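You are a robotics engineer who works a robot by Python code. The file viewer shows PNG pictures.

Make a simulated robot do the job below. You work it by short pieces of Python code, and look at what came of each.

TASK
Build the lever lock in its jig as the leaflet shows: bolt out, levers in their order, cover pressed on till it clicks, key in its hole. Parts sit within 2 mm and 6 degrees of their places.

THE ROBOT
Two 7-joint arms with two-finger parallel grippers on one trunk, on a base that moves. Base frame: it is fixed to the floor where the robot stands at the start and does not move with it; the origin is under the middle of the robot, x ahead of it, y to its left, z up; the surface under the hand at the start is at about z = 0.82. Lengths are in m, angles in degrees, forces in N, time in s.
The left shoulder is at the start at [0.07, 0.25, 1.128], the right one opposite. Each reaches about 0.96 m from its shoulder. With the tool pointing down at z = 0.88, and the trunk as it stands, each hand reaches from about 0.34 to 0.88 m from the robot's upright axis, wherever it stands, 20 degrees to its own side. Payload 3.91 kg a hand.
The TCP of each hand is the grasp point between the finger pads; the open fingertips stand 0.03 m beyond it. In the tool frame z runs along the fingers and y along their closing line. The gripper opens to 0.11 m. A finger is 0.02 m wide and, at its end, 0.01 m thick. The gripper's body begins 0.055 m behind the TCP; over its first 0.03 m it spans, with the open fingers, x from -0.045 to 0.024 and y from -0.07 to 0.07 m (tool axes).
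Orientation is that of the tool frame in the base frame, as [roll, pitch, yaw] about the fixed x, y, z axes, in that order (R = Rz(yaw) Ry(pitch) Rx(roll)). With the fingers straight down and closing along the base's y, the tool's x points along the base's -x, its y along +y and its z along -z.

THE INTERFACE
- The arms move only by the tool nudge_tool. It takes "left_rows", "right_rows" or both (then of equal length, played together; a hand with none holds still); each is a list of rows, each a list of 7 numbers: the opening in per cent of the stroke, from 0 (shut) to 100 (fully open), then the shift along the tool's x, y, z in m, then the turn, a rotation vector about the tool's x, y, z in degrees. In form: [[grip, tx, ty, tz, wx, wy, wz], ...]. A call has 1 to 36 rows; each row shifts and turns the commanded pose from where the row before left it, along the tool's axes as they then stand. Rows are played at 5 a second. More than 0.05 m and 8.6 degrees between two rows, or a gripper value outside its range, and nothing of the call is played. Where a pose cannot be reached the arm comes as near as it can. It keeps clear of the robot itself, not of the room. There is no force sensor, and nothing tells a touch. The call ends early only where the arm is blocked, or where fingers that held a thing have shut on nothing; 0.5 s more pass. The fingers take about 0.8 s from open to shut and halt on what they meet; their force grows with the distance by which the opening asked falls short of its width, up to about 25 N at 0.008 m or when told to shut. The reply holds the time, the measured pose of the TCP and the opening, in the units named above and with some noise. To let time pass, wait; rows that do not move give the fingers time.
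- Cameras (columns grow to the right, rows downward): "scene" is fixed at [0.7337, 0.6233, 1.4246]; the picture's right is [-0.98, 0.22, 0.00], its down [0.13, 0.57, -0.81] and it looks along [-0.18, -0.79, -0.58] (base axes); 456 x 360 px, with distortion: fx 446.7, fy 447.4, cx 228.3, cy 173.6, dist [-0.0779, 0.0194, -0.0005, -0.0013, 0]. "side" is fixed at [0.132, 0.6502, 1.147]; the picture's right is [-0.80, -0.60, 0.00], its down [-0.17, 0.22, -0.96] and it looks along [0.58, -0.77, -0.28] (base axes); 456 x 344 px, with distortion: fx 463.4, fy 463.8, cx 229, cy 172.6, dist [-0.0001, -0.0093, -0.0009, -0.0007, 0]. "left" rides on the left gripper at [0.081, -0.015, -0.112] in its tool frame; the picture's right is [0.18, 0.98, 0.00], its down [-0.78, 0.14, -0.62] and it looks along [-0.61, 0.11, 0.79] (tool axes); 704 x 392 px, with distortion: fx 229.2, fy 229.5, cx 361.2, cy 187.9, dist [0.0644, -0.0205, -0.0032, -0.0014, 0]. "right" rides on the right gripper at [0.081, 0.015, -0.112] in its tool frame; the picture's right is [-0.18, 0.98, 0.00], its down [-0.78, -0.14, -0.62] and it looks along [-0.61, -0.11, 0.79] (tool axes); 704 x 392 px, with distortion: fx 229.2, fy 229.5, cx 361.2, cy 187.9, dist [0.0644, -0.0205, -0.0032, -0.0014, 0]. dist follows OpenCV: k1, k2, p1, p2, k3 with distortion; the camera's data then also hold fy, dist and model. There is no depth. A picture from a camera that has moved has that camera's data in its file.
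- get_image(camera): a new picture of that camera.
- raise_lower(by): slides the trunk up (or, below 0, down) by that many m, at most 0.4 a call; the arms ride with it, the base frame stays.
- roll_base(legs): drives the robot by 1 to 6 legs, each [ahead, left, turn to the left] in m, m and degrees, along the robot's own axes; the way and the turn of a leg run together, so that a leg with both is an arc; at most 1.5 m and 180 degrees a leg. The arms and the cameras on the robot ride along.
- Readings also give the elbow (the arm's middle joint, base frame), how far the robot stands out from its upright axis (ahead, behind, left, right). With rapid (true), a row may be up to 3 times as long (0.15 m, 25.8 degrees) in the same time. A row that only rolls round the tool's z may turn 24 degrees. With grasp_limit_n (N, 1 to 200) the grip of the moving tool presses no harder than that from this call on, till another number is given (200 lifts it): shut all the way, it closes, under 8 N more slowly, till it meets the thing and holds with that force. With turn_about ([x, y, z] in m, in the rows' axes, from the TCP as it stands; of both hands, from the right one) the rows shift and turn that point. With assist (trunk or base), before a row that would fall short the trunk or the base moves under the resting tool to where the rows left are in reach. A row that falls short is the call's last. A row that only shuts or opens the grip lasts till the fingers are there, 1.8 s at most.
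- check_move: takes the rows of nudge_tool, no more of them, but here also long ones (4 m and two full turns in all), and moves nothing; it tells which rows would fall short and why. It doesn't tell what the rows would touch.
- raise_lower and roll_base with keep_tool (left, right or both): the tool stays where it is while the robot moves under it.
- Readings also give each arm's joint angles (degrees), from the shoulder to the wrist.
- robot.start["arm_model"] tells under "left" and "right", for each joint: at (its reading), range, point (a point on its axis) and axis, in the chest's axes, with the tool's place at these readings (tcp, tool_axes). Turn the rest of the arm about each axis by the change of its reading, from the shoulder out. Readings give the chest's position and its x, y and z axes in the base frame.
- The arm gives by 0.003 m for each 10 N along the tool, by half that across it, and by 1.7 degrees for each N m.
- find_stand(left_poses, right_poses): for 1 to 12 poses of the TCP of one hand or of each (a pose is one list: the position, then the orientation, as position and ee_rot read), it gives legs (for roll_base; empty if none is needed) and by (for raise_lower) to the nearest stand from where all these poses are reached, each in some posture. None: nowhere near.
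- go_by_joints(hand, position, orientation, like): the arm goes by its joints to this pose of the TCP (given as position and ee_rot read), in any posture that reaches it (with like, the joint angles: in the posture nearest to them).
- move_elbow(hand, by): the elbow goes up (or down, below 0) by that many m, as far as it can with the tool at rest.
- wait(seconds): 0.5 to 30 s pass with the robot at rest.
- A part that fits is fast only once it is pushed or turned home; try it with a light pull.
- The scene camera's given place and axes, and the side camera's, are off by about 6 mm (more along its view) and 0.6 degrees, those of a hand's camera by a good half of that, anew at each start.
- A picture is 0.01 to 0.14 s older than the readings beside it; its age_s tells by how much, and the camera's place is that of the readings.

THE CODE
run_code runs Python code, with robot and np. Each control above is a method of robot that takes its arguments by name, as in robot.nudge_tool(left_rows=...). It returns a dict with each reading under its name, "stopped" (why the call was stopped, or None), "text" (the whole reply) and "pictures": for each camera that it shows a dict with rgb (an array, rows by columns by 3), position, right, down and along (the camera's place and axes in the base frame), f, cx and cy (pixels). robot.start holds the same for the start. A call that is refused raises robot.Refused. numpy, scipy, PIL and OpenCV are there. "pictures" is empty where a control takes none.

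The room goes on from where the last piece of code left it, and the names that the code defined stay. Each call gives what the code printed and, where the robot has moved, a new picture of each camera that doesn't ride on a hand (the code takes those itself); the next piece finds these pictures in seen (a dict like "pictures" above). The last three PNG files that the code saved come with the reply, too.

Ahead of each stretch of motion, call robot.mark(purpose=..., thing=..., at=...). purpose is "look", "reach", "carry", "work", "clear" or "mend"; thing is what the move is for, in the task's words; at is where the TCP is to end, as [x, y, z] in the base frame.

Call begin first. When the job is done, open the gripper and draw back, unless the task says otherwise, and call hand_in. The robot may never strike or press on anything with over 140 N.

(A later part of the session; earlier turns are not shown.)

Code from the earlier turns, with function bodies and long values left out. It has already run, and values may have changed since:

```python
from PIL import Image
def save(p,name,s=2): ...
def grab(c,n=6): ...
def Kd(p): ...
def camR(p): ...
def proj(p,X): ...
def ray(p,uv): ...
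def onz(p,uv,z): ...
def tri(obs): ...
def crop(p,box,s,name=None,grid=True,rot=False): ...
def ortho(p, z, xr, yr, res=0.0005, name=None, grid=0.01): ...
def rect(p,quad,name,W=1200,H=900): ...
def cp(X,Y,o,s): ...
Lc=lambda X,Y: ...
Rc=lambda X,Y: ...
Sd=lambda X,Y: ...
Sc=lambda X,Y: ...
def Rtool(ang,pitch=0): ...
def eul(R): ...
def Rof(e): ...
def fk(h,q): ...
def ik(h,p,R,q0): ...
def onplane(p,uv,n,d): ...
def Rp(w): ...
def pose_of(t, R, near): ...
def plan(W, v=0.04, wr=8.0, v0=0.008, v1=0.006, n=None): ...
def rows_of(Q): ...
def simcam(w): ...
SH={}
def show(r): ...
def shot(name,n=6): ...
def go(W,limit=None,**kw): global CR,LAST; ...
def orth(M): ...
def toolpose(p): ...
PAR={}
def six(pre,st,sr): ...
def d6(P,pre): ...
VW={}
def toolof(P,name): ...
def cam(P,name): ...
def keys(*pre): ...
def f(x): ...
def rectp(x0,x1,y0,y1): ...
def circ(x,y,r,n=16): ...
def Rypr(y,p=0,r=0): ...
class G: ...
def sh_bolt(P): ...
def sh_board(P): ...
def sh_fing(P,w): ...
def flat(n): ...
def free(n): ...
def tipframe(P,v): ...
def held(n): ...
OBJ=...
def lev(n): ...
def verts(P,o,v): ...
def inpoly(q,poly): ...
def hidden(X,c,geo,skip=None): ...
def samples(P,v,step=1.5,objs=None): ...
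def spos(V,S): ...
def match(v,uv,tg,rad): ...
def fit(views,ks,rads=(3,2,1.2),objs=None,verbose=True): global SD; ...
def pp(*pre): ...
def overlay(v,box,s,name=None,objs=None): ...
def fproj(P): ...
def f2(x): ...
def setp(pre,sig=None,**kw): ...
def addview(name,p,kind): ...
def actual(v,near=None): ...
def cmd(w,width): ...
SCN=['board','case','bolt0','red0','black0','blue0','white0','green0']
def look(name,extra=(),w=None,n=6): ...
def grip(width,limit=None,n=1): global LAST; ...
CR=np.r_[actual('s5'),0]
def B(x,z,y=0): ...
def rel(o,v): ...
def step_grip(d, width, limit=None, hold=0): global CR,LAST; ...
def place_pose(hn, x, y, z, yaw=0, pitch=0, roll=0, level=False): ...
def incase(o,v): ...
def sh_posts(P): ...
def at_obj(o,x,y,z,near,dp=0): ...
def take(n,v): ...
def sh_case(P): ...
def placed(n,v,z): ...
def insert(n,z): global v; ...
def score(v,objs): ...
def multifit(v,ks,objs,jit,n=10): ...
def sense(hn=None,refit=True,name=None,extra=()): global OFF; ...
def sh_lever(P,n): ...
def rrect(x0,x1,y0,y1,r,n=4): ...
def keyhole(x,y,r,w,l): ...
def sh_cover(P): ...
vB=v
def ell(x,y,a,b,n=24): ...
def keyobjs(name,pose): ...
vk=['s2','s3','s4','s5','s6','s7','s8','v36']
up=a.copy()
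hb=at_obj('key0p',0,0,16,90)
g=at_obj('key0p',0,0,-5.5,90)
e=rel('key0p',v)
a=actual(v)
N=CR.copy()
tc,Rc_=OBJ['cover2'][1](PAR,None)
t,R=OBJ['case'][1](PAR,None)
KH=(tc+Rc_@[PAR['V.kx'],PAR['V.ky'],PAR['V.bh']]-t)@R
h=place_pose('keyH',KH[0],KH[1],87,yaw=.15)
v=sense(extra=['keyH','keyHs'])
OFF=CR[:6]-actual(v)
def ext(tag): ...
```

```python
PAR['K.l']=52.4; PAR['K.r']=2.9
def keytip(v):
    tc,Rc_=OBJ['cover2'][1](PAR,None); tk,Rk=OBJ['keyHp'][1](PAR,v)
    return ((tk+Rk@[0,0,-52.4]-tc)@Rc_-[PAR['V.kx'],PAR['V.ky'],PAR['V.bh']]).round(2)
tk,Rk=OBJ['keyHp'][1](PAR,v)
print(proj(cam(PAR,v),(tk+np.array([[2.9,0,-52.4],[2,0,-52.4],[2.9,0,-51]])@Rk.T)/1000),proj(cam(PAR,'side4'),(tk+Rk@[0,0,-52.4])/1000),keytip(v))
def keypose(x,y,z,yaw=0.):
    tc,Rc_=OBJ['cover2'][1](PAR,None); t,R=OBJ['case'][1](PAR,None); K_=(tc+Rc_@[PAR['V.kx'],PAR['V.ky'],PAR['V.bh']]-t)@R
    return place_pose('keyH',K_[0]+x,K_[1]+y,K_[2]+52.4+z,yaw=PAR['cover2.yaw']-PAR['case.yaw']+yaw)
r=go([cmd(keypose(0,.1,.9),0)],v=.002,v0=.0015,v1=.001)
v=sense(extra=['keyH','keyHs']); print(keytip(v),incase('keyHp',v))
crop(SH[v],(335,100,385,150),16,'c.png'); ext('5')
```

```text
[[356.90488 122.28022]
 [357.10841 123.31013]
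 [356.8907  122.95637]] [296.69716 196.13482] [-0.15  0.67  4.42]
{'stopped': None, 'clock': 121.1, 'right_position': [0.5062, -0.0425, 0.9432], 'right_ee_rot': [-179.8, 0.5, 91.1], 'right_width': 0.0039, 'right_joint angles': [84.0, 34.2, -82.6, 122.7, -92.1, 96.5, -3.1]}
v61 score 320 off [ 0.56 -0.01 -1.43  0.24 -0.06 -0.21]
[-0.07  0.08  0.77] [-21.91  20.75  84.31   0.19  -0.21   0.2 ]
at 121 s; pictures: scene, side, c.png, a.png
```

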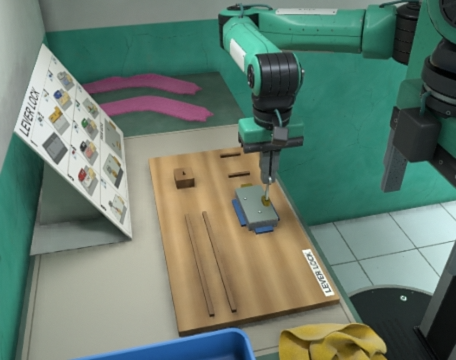

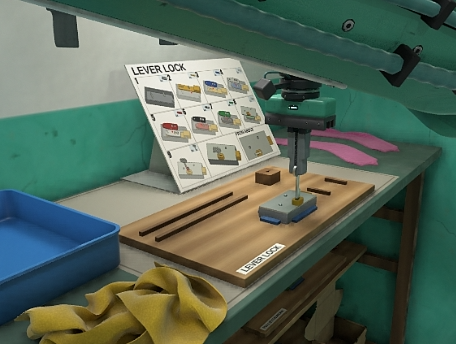

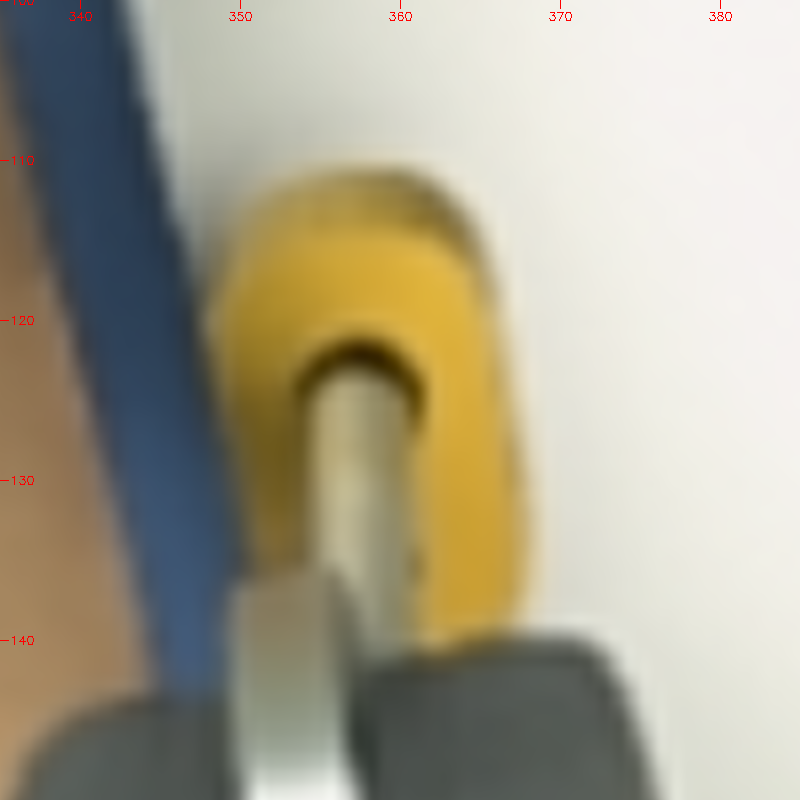

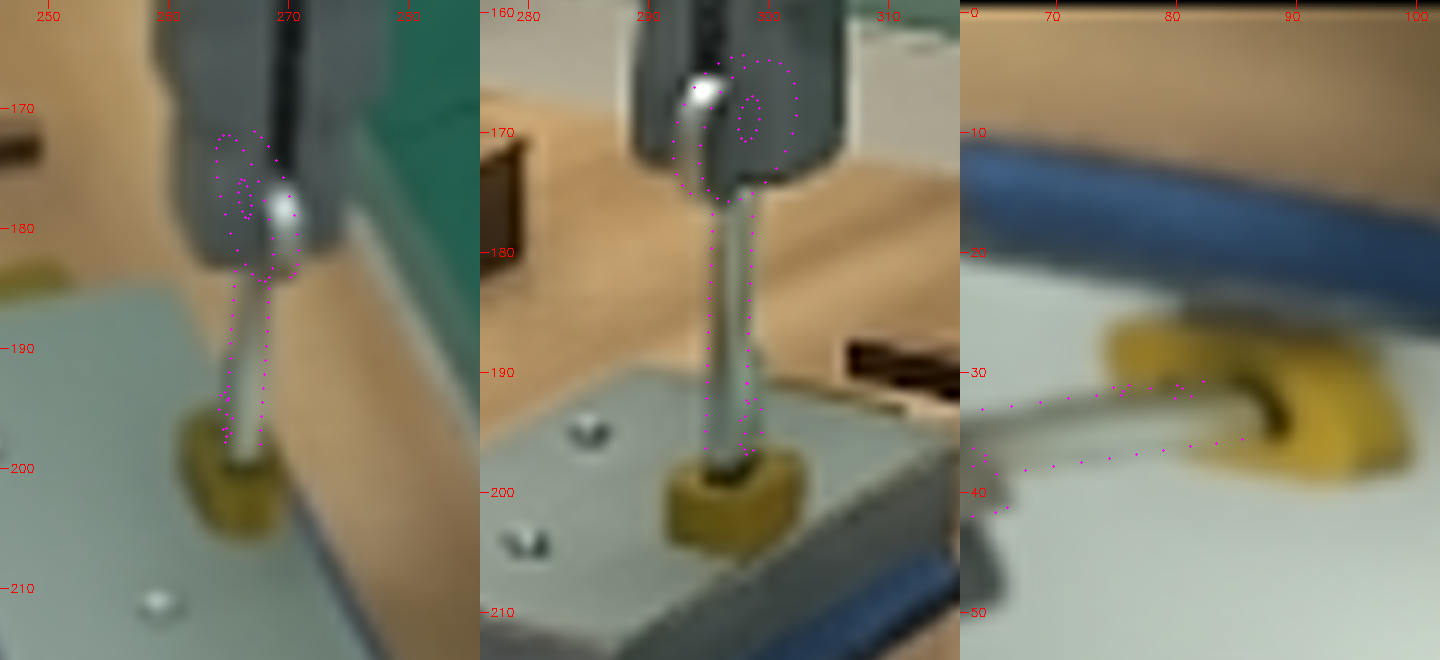

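```python
robot.mark(purpose='carry',thing='key',at=list(map(float,keypose(0,0,-28)[:3])))
N=CR.copy(); N[2]-=.007; N[1]+=.00015
r=go([N],v=.002,v0=.001,v1=.0015)
v=sense(extra=['keyH','keyHs']); k=keytip(v); print(k,incase('keyHp',v))
if k[2]<-5:
    r=go([cmd(keypose(k[0]*.4,k[1]*.4,-28.6),0)],v=.004,v0=.002,v1=.001)
    v=sense(extra=['keyH','keyHs']); k=keytip(v); print(k,incase('keyHp',v))
crop(SH[v],(325,95,395,165),12,'c.png'); ext('6')
```

```text
{'stopped': None, 'clock': 122.2, 'right_position': [0.5048, -0.0426, 0.9369], 'right_ee_rot': [-179.9, 0.5, 91.1], 'right_width': 0.0039, 'right_joint angles': [83.3, 34.1, -83.1, 122.7, -93.1, 96.1, -3.1]}
v62 score 320 off [ 1.09 -0.3  -1.37  0.21 -0.07 -0.18]
[ 0.4   0.56 -6.29] [-21.45  21.26  77.25   0.22  -0.2    0.17]
{'stopped': None, 'clock': 124.0, 'right_position': [0.5048, -0.0429, 0.915], 'right_ee_rot': [179.7, 0.8, 91.2], 'right_width': 0.0039, 'right_joint angles': [81.4, 34.1, -84.8, 122.6, -96.3, 94.8, -3.2]}
v63 score 270 off [ 0.63 -1.15 -1.62  0.37  0.38  0.  ]
[  0.37  -0.51 -28.35] [-21.24  20.51  55.19   0.21  -0.45  -0.18]
at 124 s; pictures: scene, side, c.png, a.png
```

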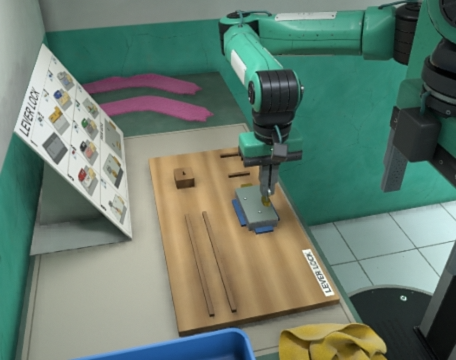

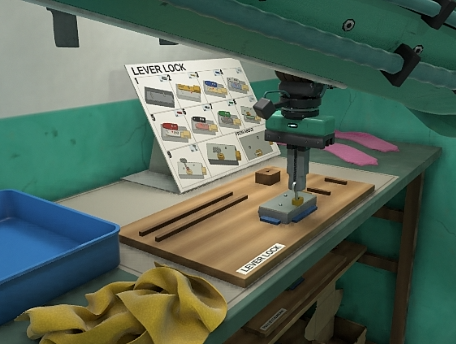

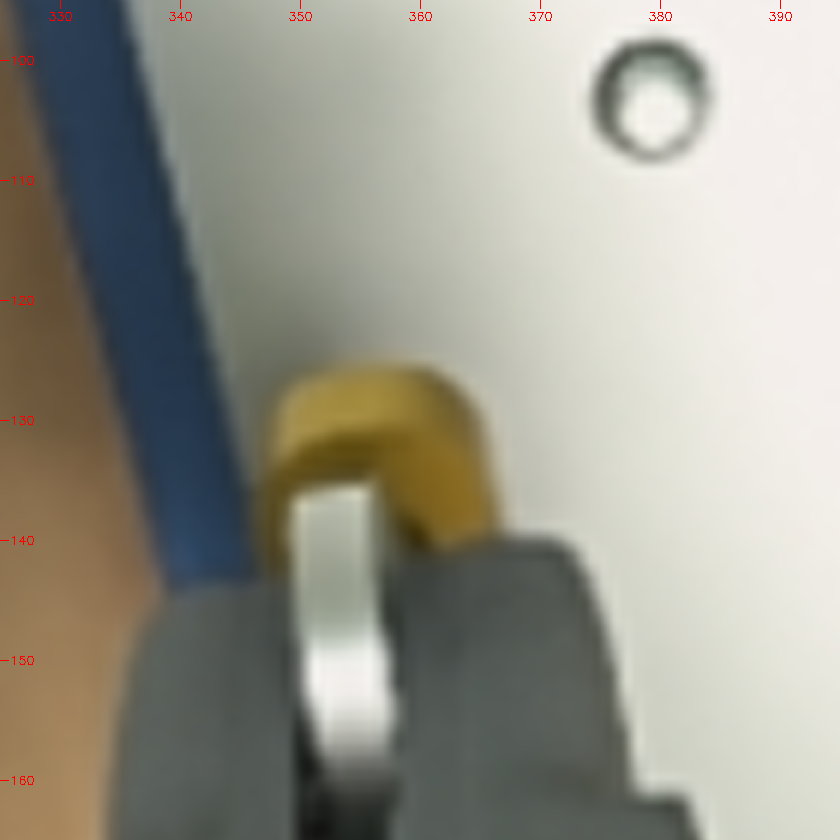

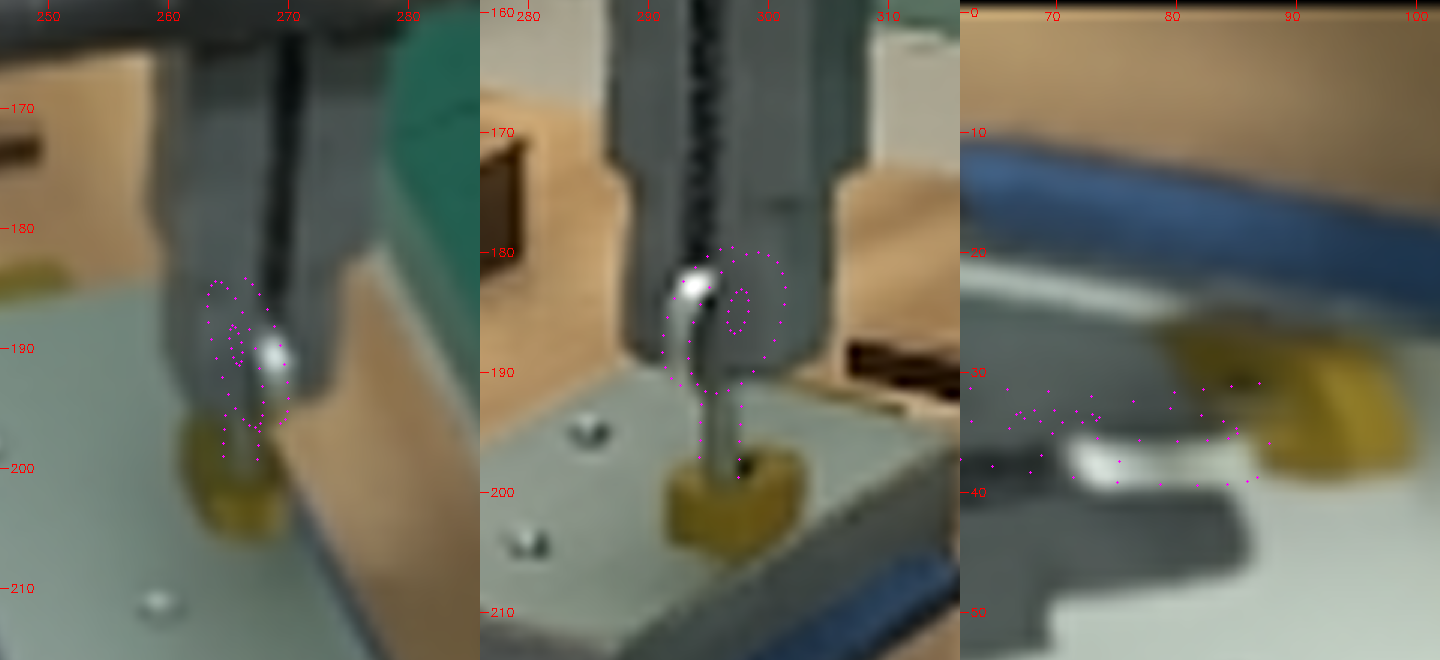

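```python
robot.mark(purpose='work',thing='key',at=list(map(float,keypose(0,0,-29)[:3])))
N=CR.copy(); N[2]-=.0028; N[1]-=.0004; N[4]+=.3
r=go([N],v=.0012,v0=.001,v1=.001)
v=sense(extra=['keyH','keyHs']); k=keytip(v); print(k,incase('keyHp',v))
crop(SH[v],(325,95,395,165),12,'c.png')
```

```text
{'stopped': None, 'clock': 124.9, 'right_position': [0.5046, -0.043, 0.9149], 'right_ee_rot': [179.6, 0.5, 91.6], 'right_width': 0.0039, 'right_joint angles': [81.3, 34.2, -84.8, 122.7, -96.5, 94.6, -3.8]}
v64 score 280 off [ 0.88 -1.37 -4.24 -0.14  0.44  0.19]
[  0.51  -0.51 -28.52] [-21.31  20.69  55.02   0.72  -0.22  -0.36]
at 125 s; pictures: scene, side, c.png
```

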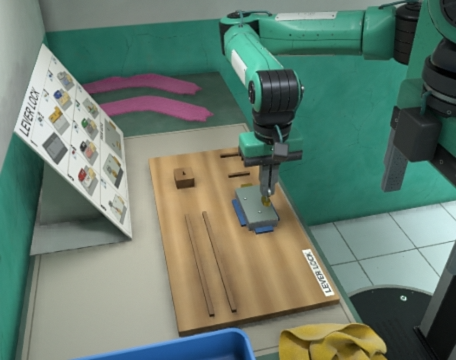

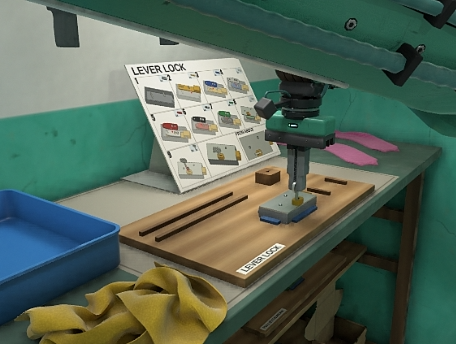

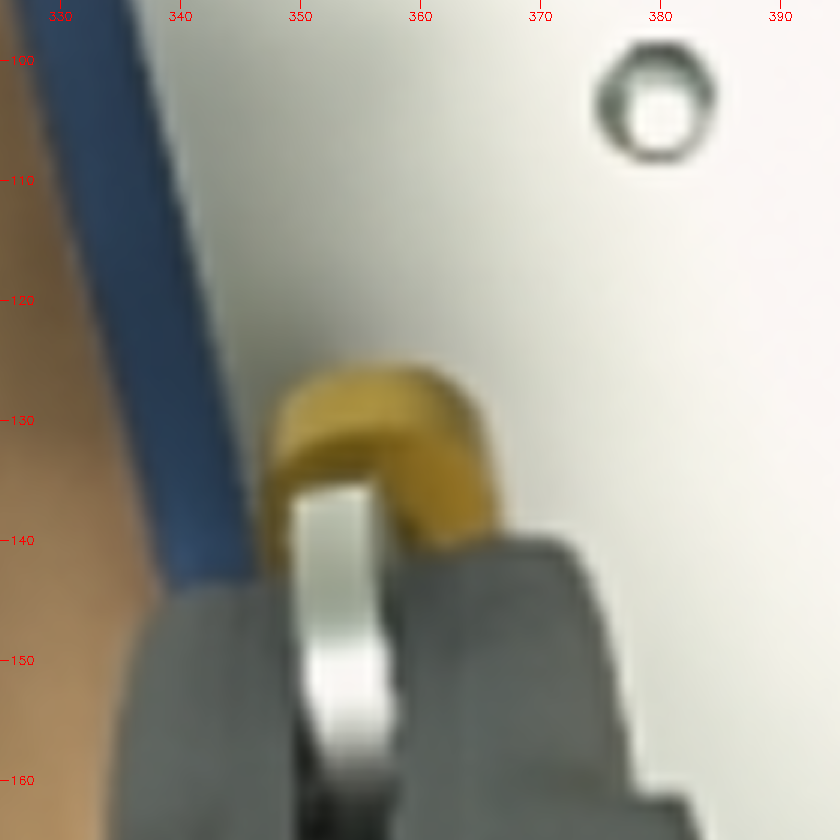

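```python
a=actual(v)
robot.mark(purpose='clear',thing='key',at=[.47,-.06,1.01])
step_grip([-.0002,0,.0026,-.3,0,0],.022)
u=CR.copy(); u[2]+=.028; u[6]=.04
OFF[2]=-.0012
r=go([u,cmd([.47,-.06,1.01,91,0,0],.11)],v=.02,v0=.005,v1=.006)
t,R=OBJ['keyHp'][1](PAR,v); setp('key2',2,x=t[0],y=t[1],z=t[2],yaw=91.3); setp('key2',1,pitch=0,roll=0); keyobjs('key2',free('key2'))
v=sense(extra=['key2','key2s'])
for nm,c,kd in(('scene7','scene','scene'),('side7','side','side'),('l7','left','le')):
    addview(nm,grab(c,10),kd); VW[nm]['objs']=SCN+['key2','key2s']
fit(['l7'],keys('v_l7'),objs=SCN,verbose=False)
fit([v,'side7','l7','scene7'],keys('key2'),objs=['key2','key2s'],rads=(2,1.5,1.2)); fit([v,'side7','l7','scene7'],keys('bolt2','cover2'),objs=['bolt2','cover2'],rads=(1.5,1.2))
print('key',incase('key2p',v),'cover',incase('cover2',v),'bolt',incase('bolt2',v))
overlay(v,(330,20,470,180),7,'a.png',['key2','bolt2']); crop(VW['side7']['p'],(245,165,330,235),11,'b.png'); crop(VW['l7']['p'],(20,0,170,90),8,'c.png')
```

```text
{'stopped': None, 'clock': 125.5, 'right_position': [0.5061, -0.042, 0.9121], 'right_ee_rot': [179.4, 0.1, 91.0], 'right_width': 0.0216, 'right_joint angles': [81.2, 34.4, -84.7, 122.7, -96.6, 94.2, -3.5]}
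{'stopped': None, 'clock': 127.5, 'right_position': [0.4693, -0.0603, 1.009], 'right_ee_rot': [179.8, -0.3, 90.8], 'right_width': 0.11, 'right_joint angles': [90.9, 37.3, -77.6, 128.7, -81.7, 99.3, 1.2]}
v65 score 332 off [ 1.48 -0.18  0.42  0.1   0.21  0.38]
n 249 median|r| 0.251
n 671 median|r| 0.168
key [-21.57  20.34  55.35   0.6   -0.68   1.39] cover [ 0.01  0.49 19.35  0.28 -0.11 -0.04] bolt [ 4.32  0.54  4.19 -0.29 -0.01  0.  ]
at 128 s; pictures: scene, side, a.png, b.png, c.png
```

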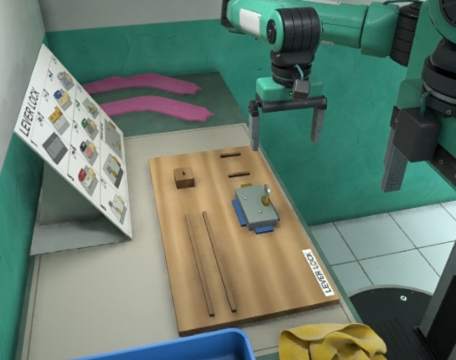

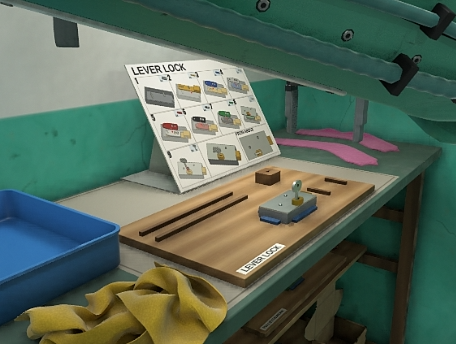

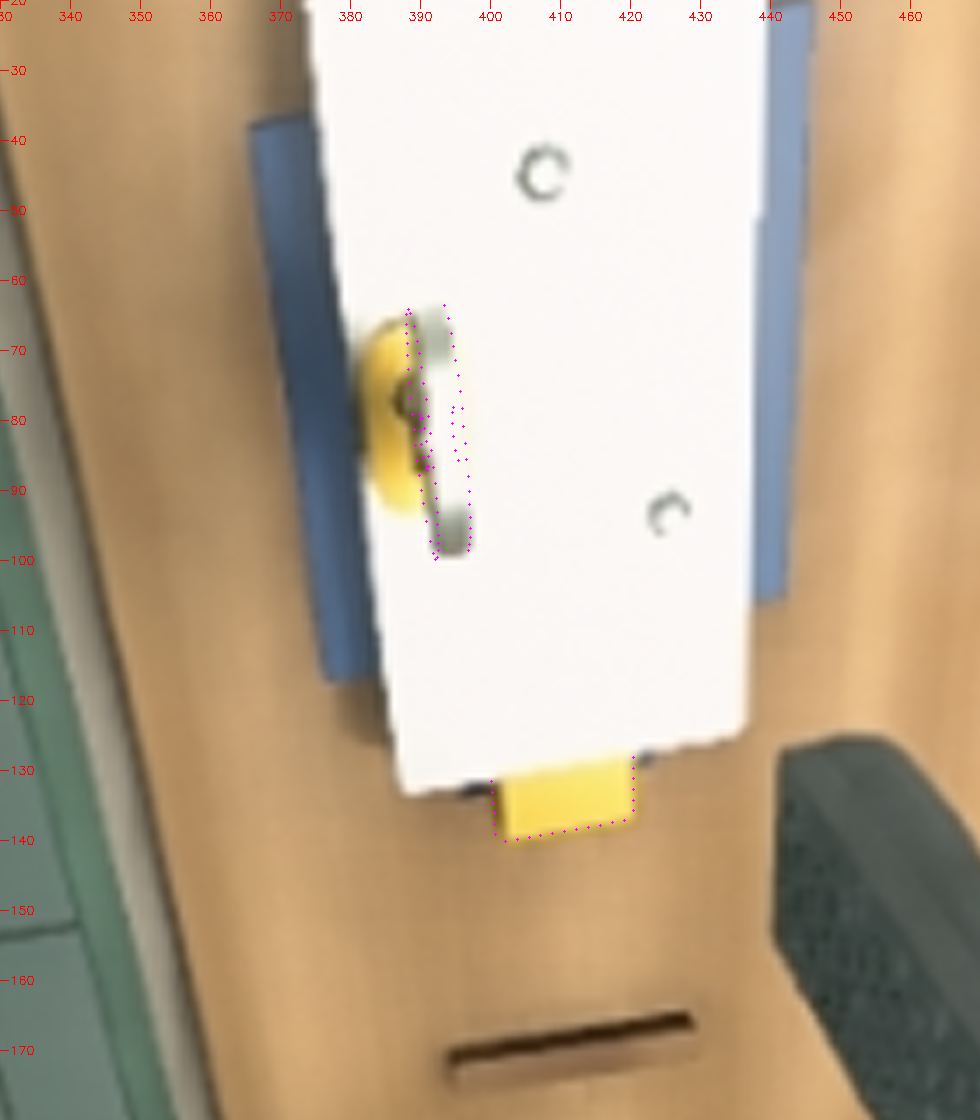

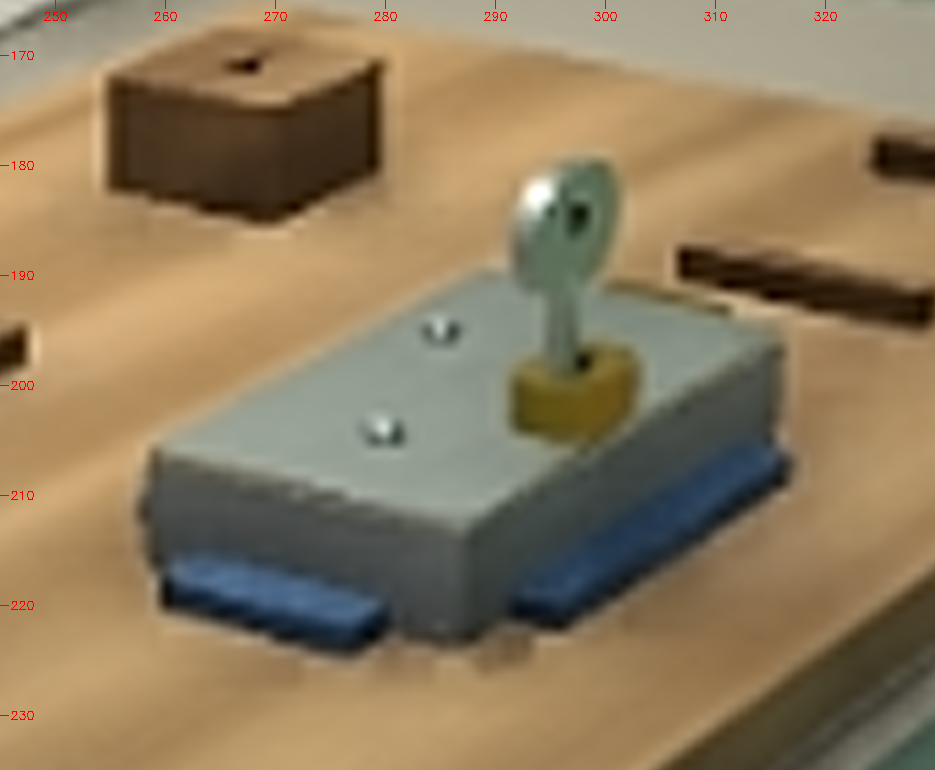

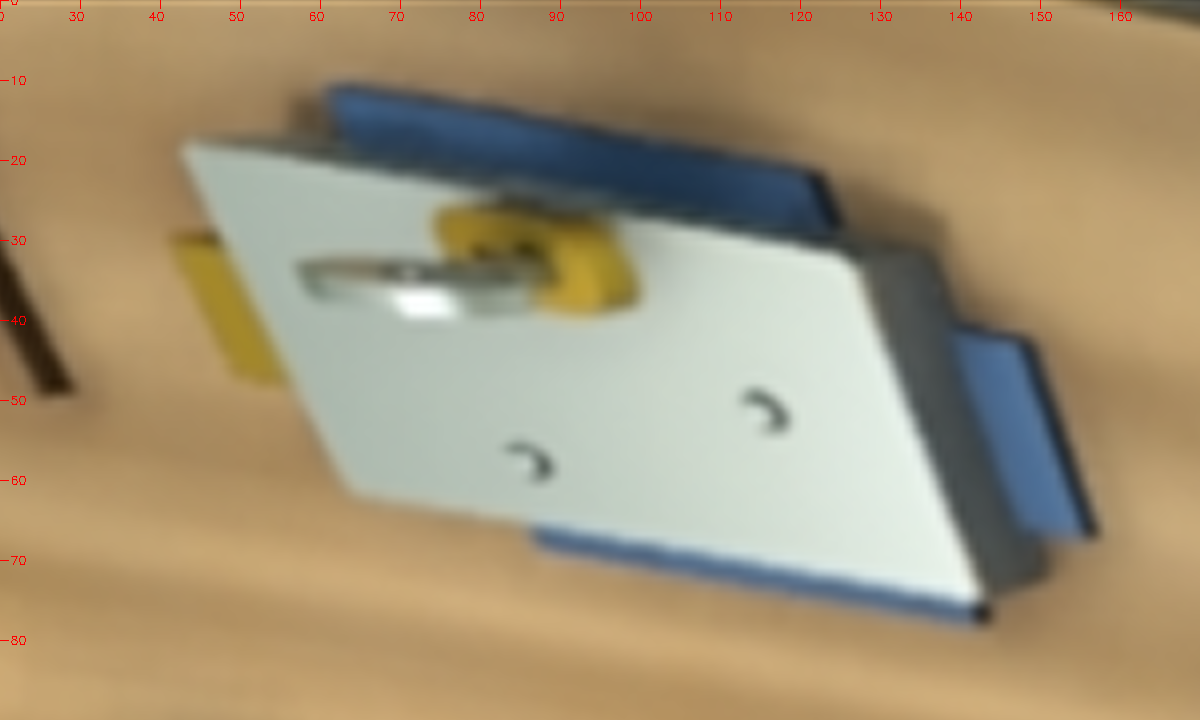

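Request:
hand_in()

```text
Handed in.
```

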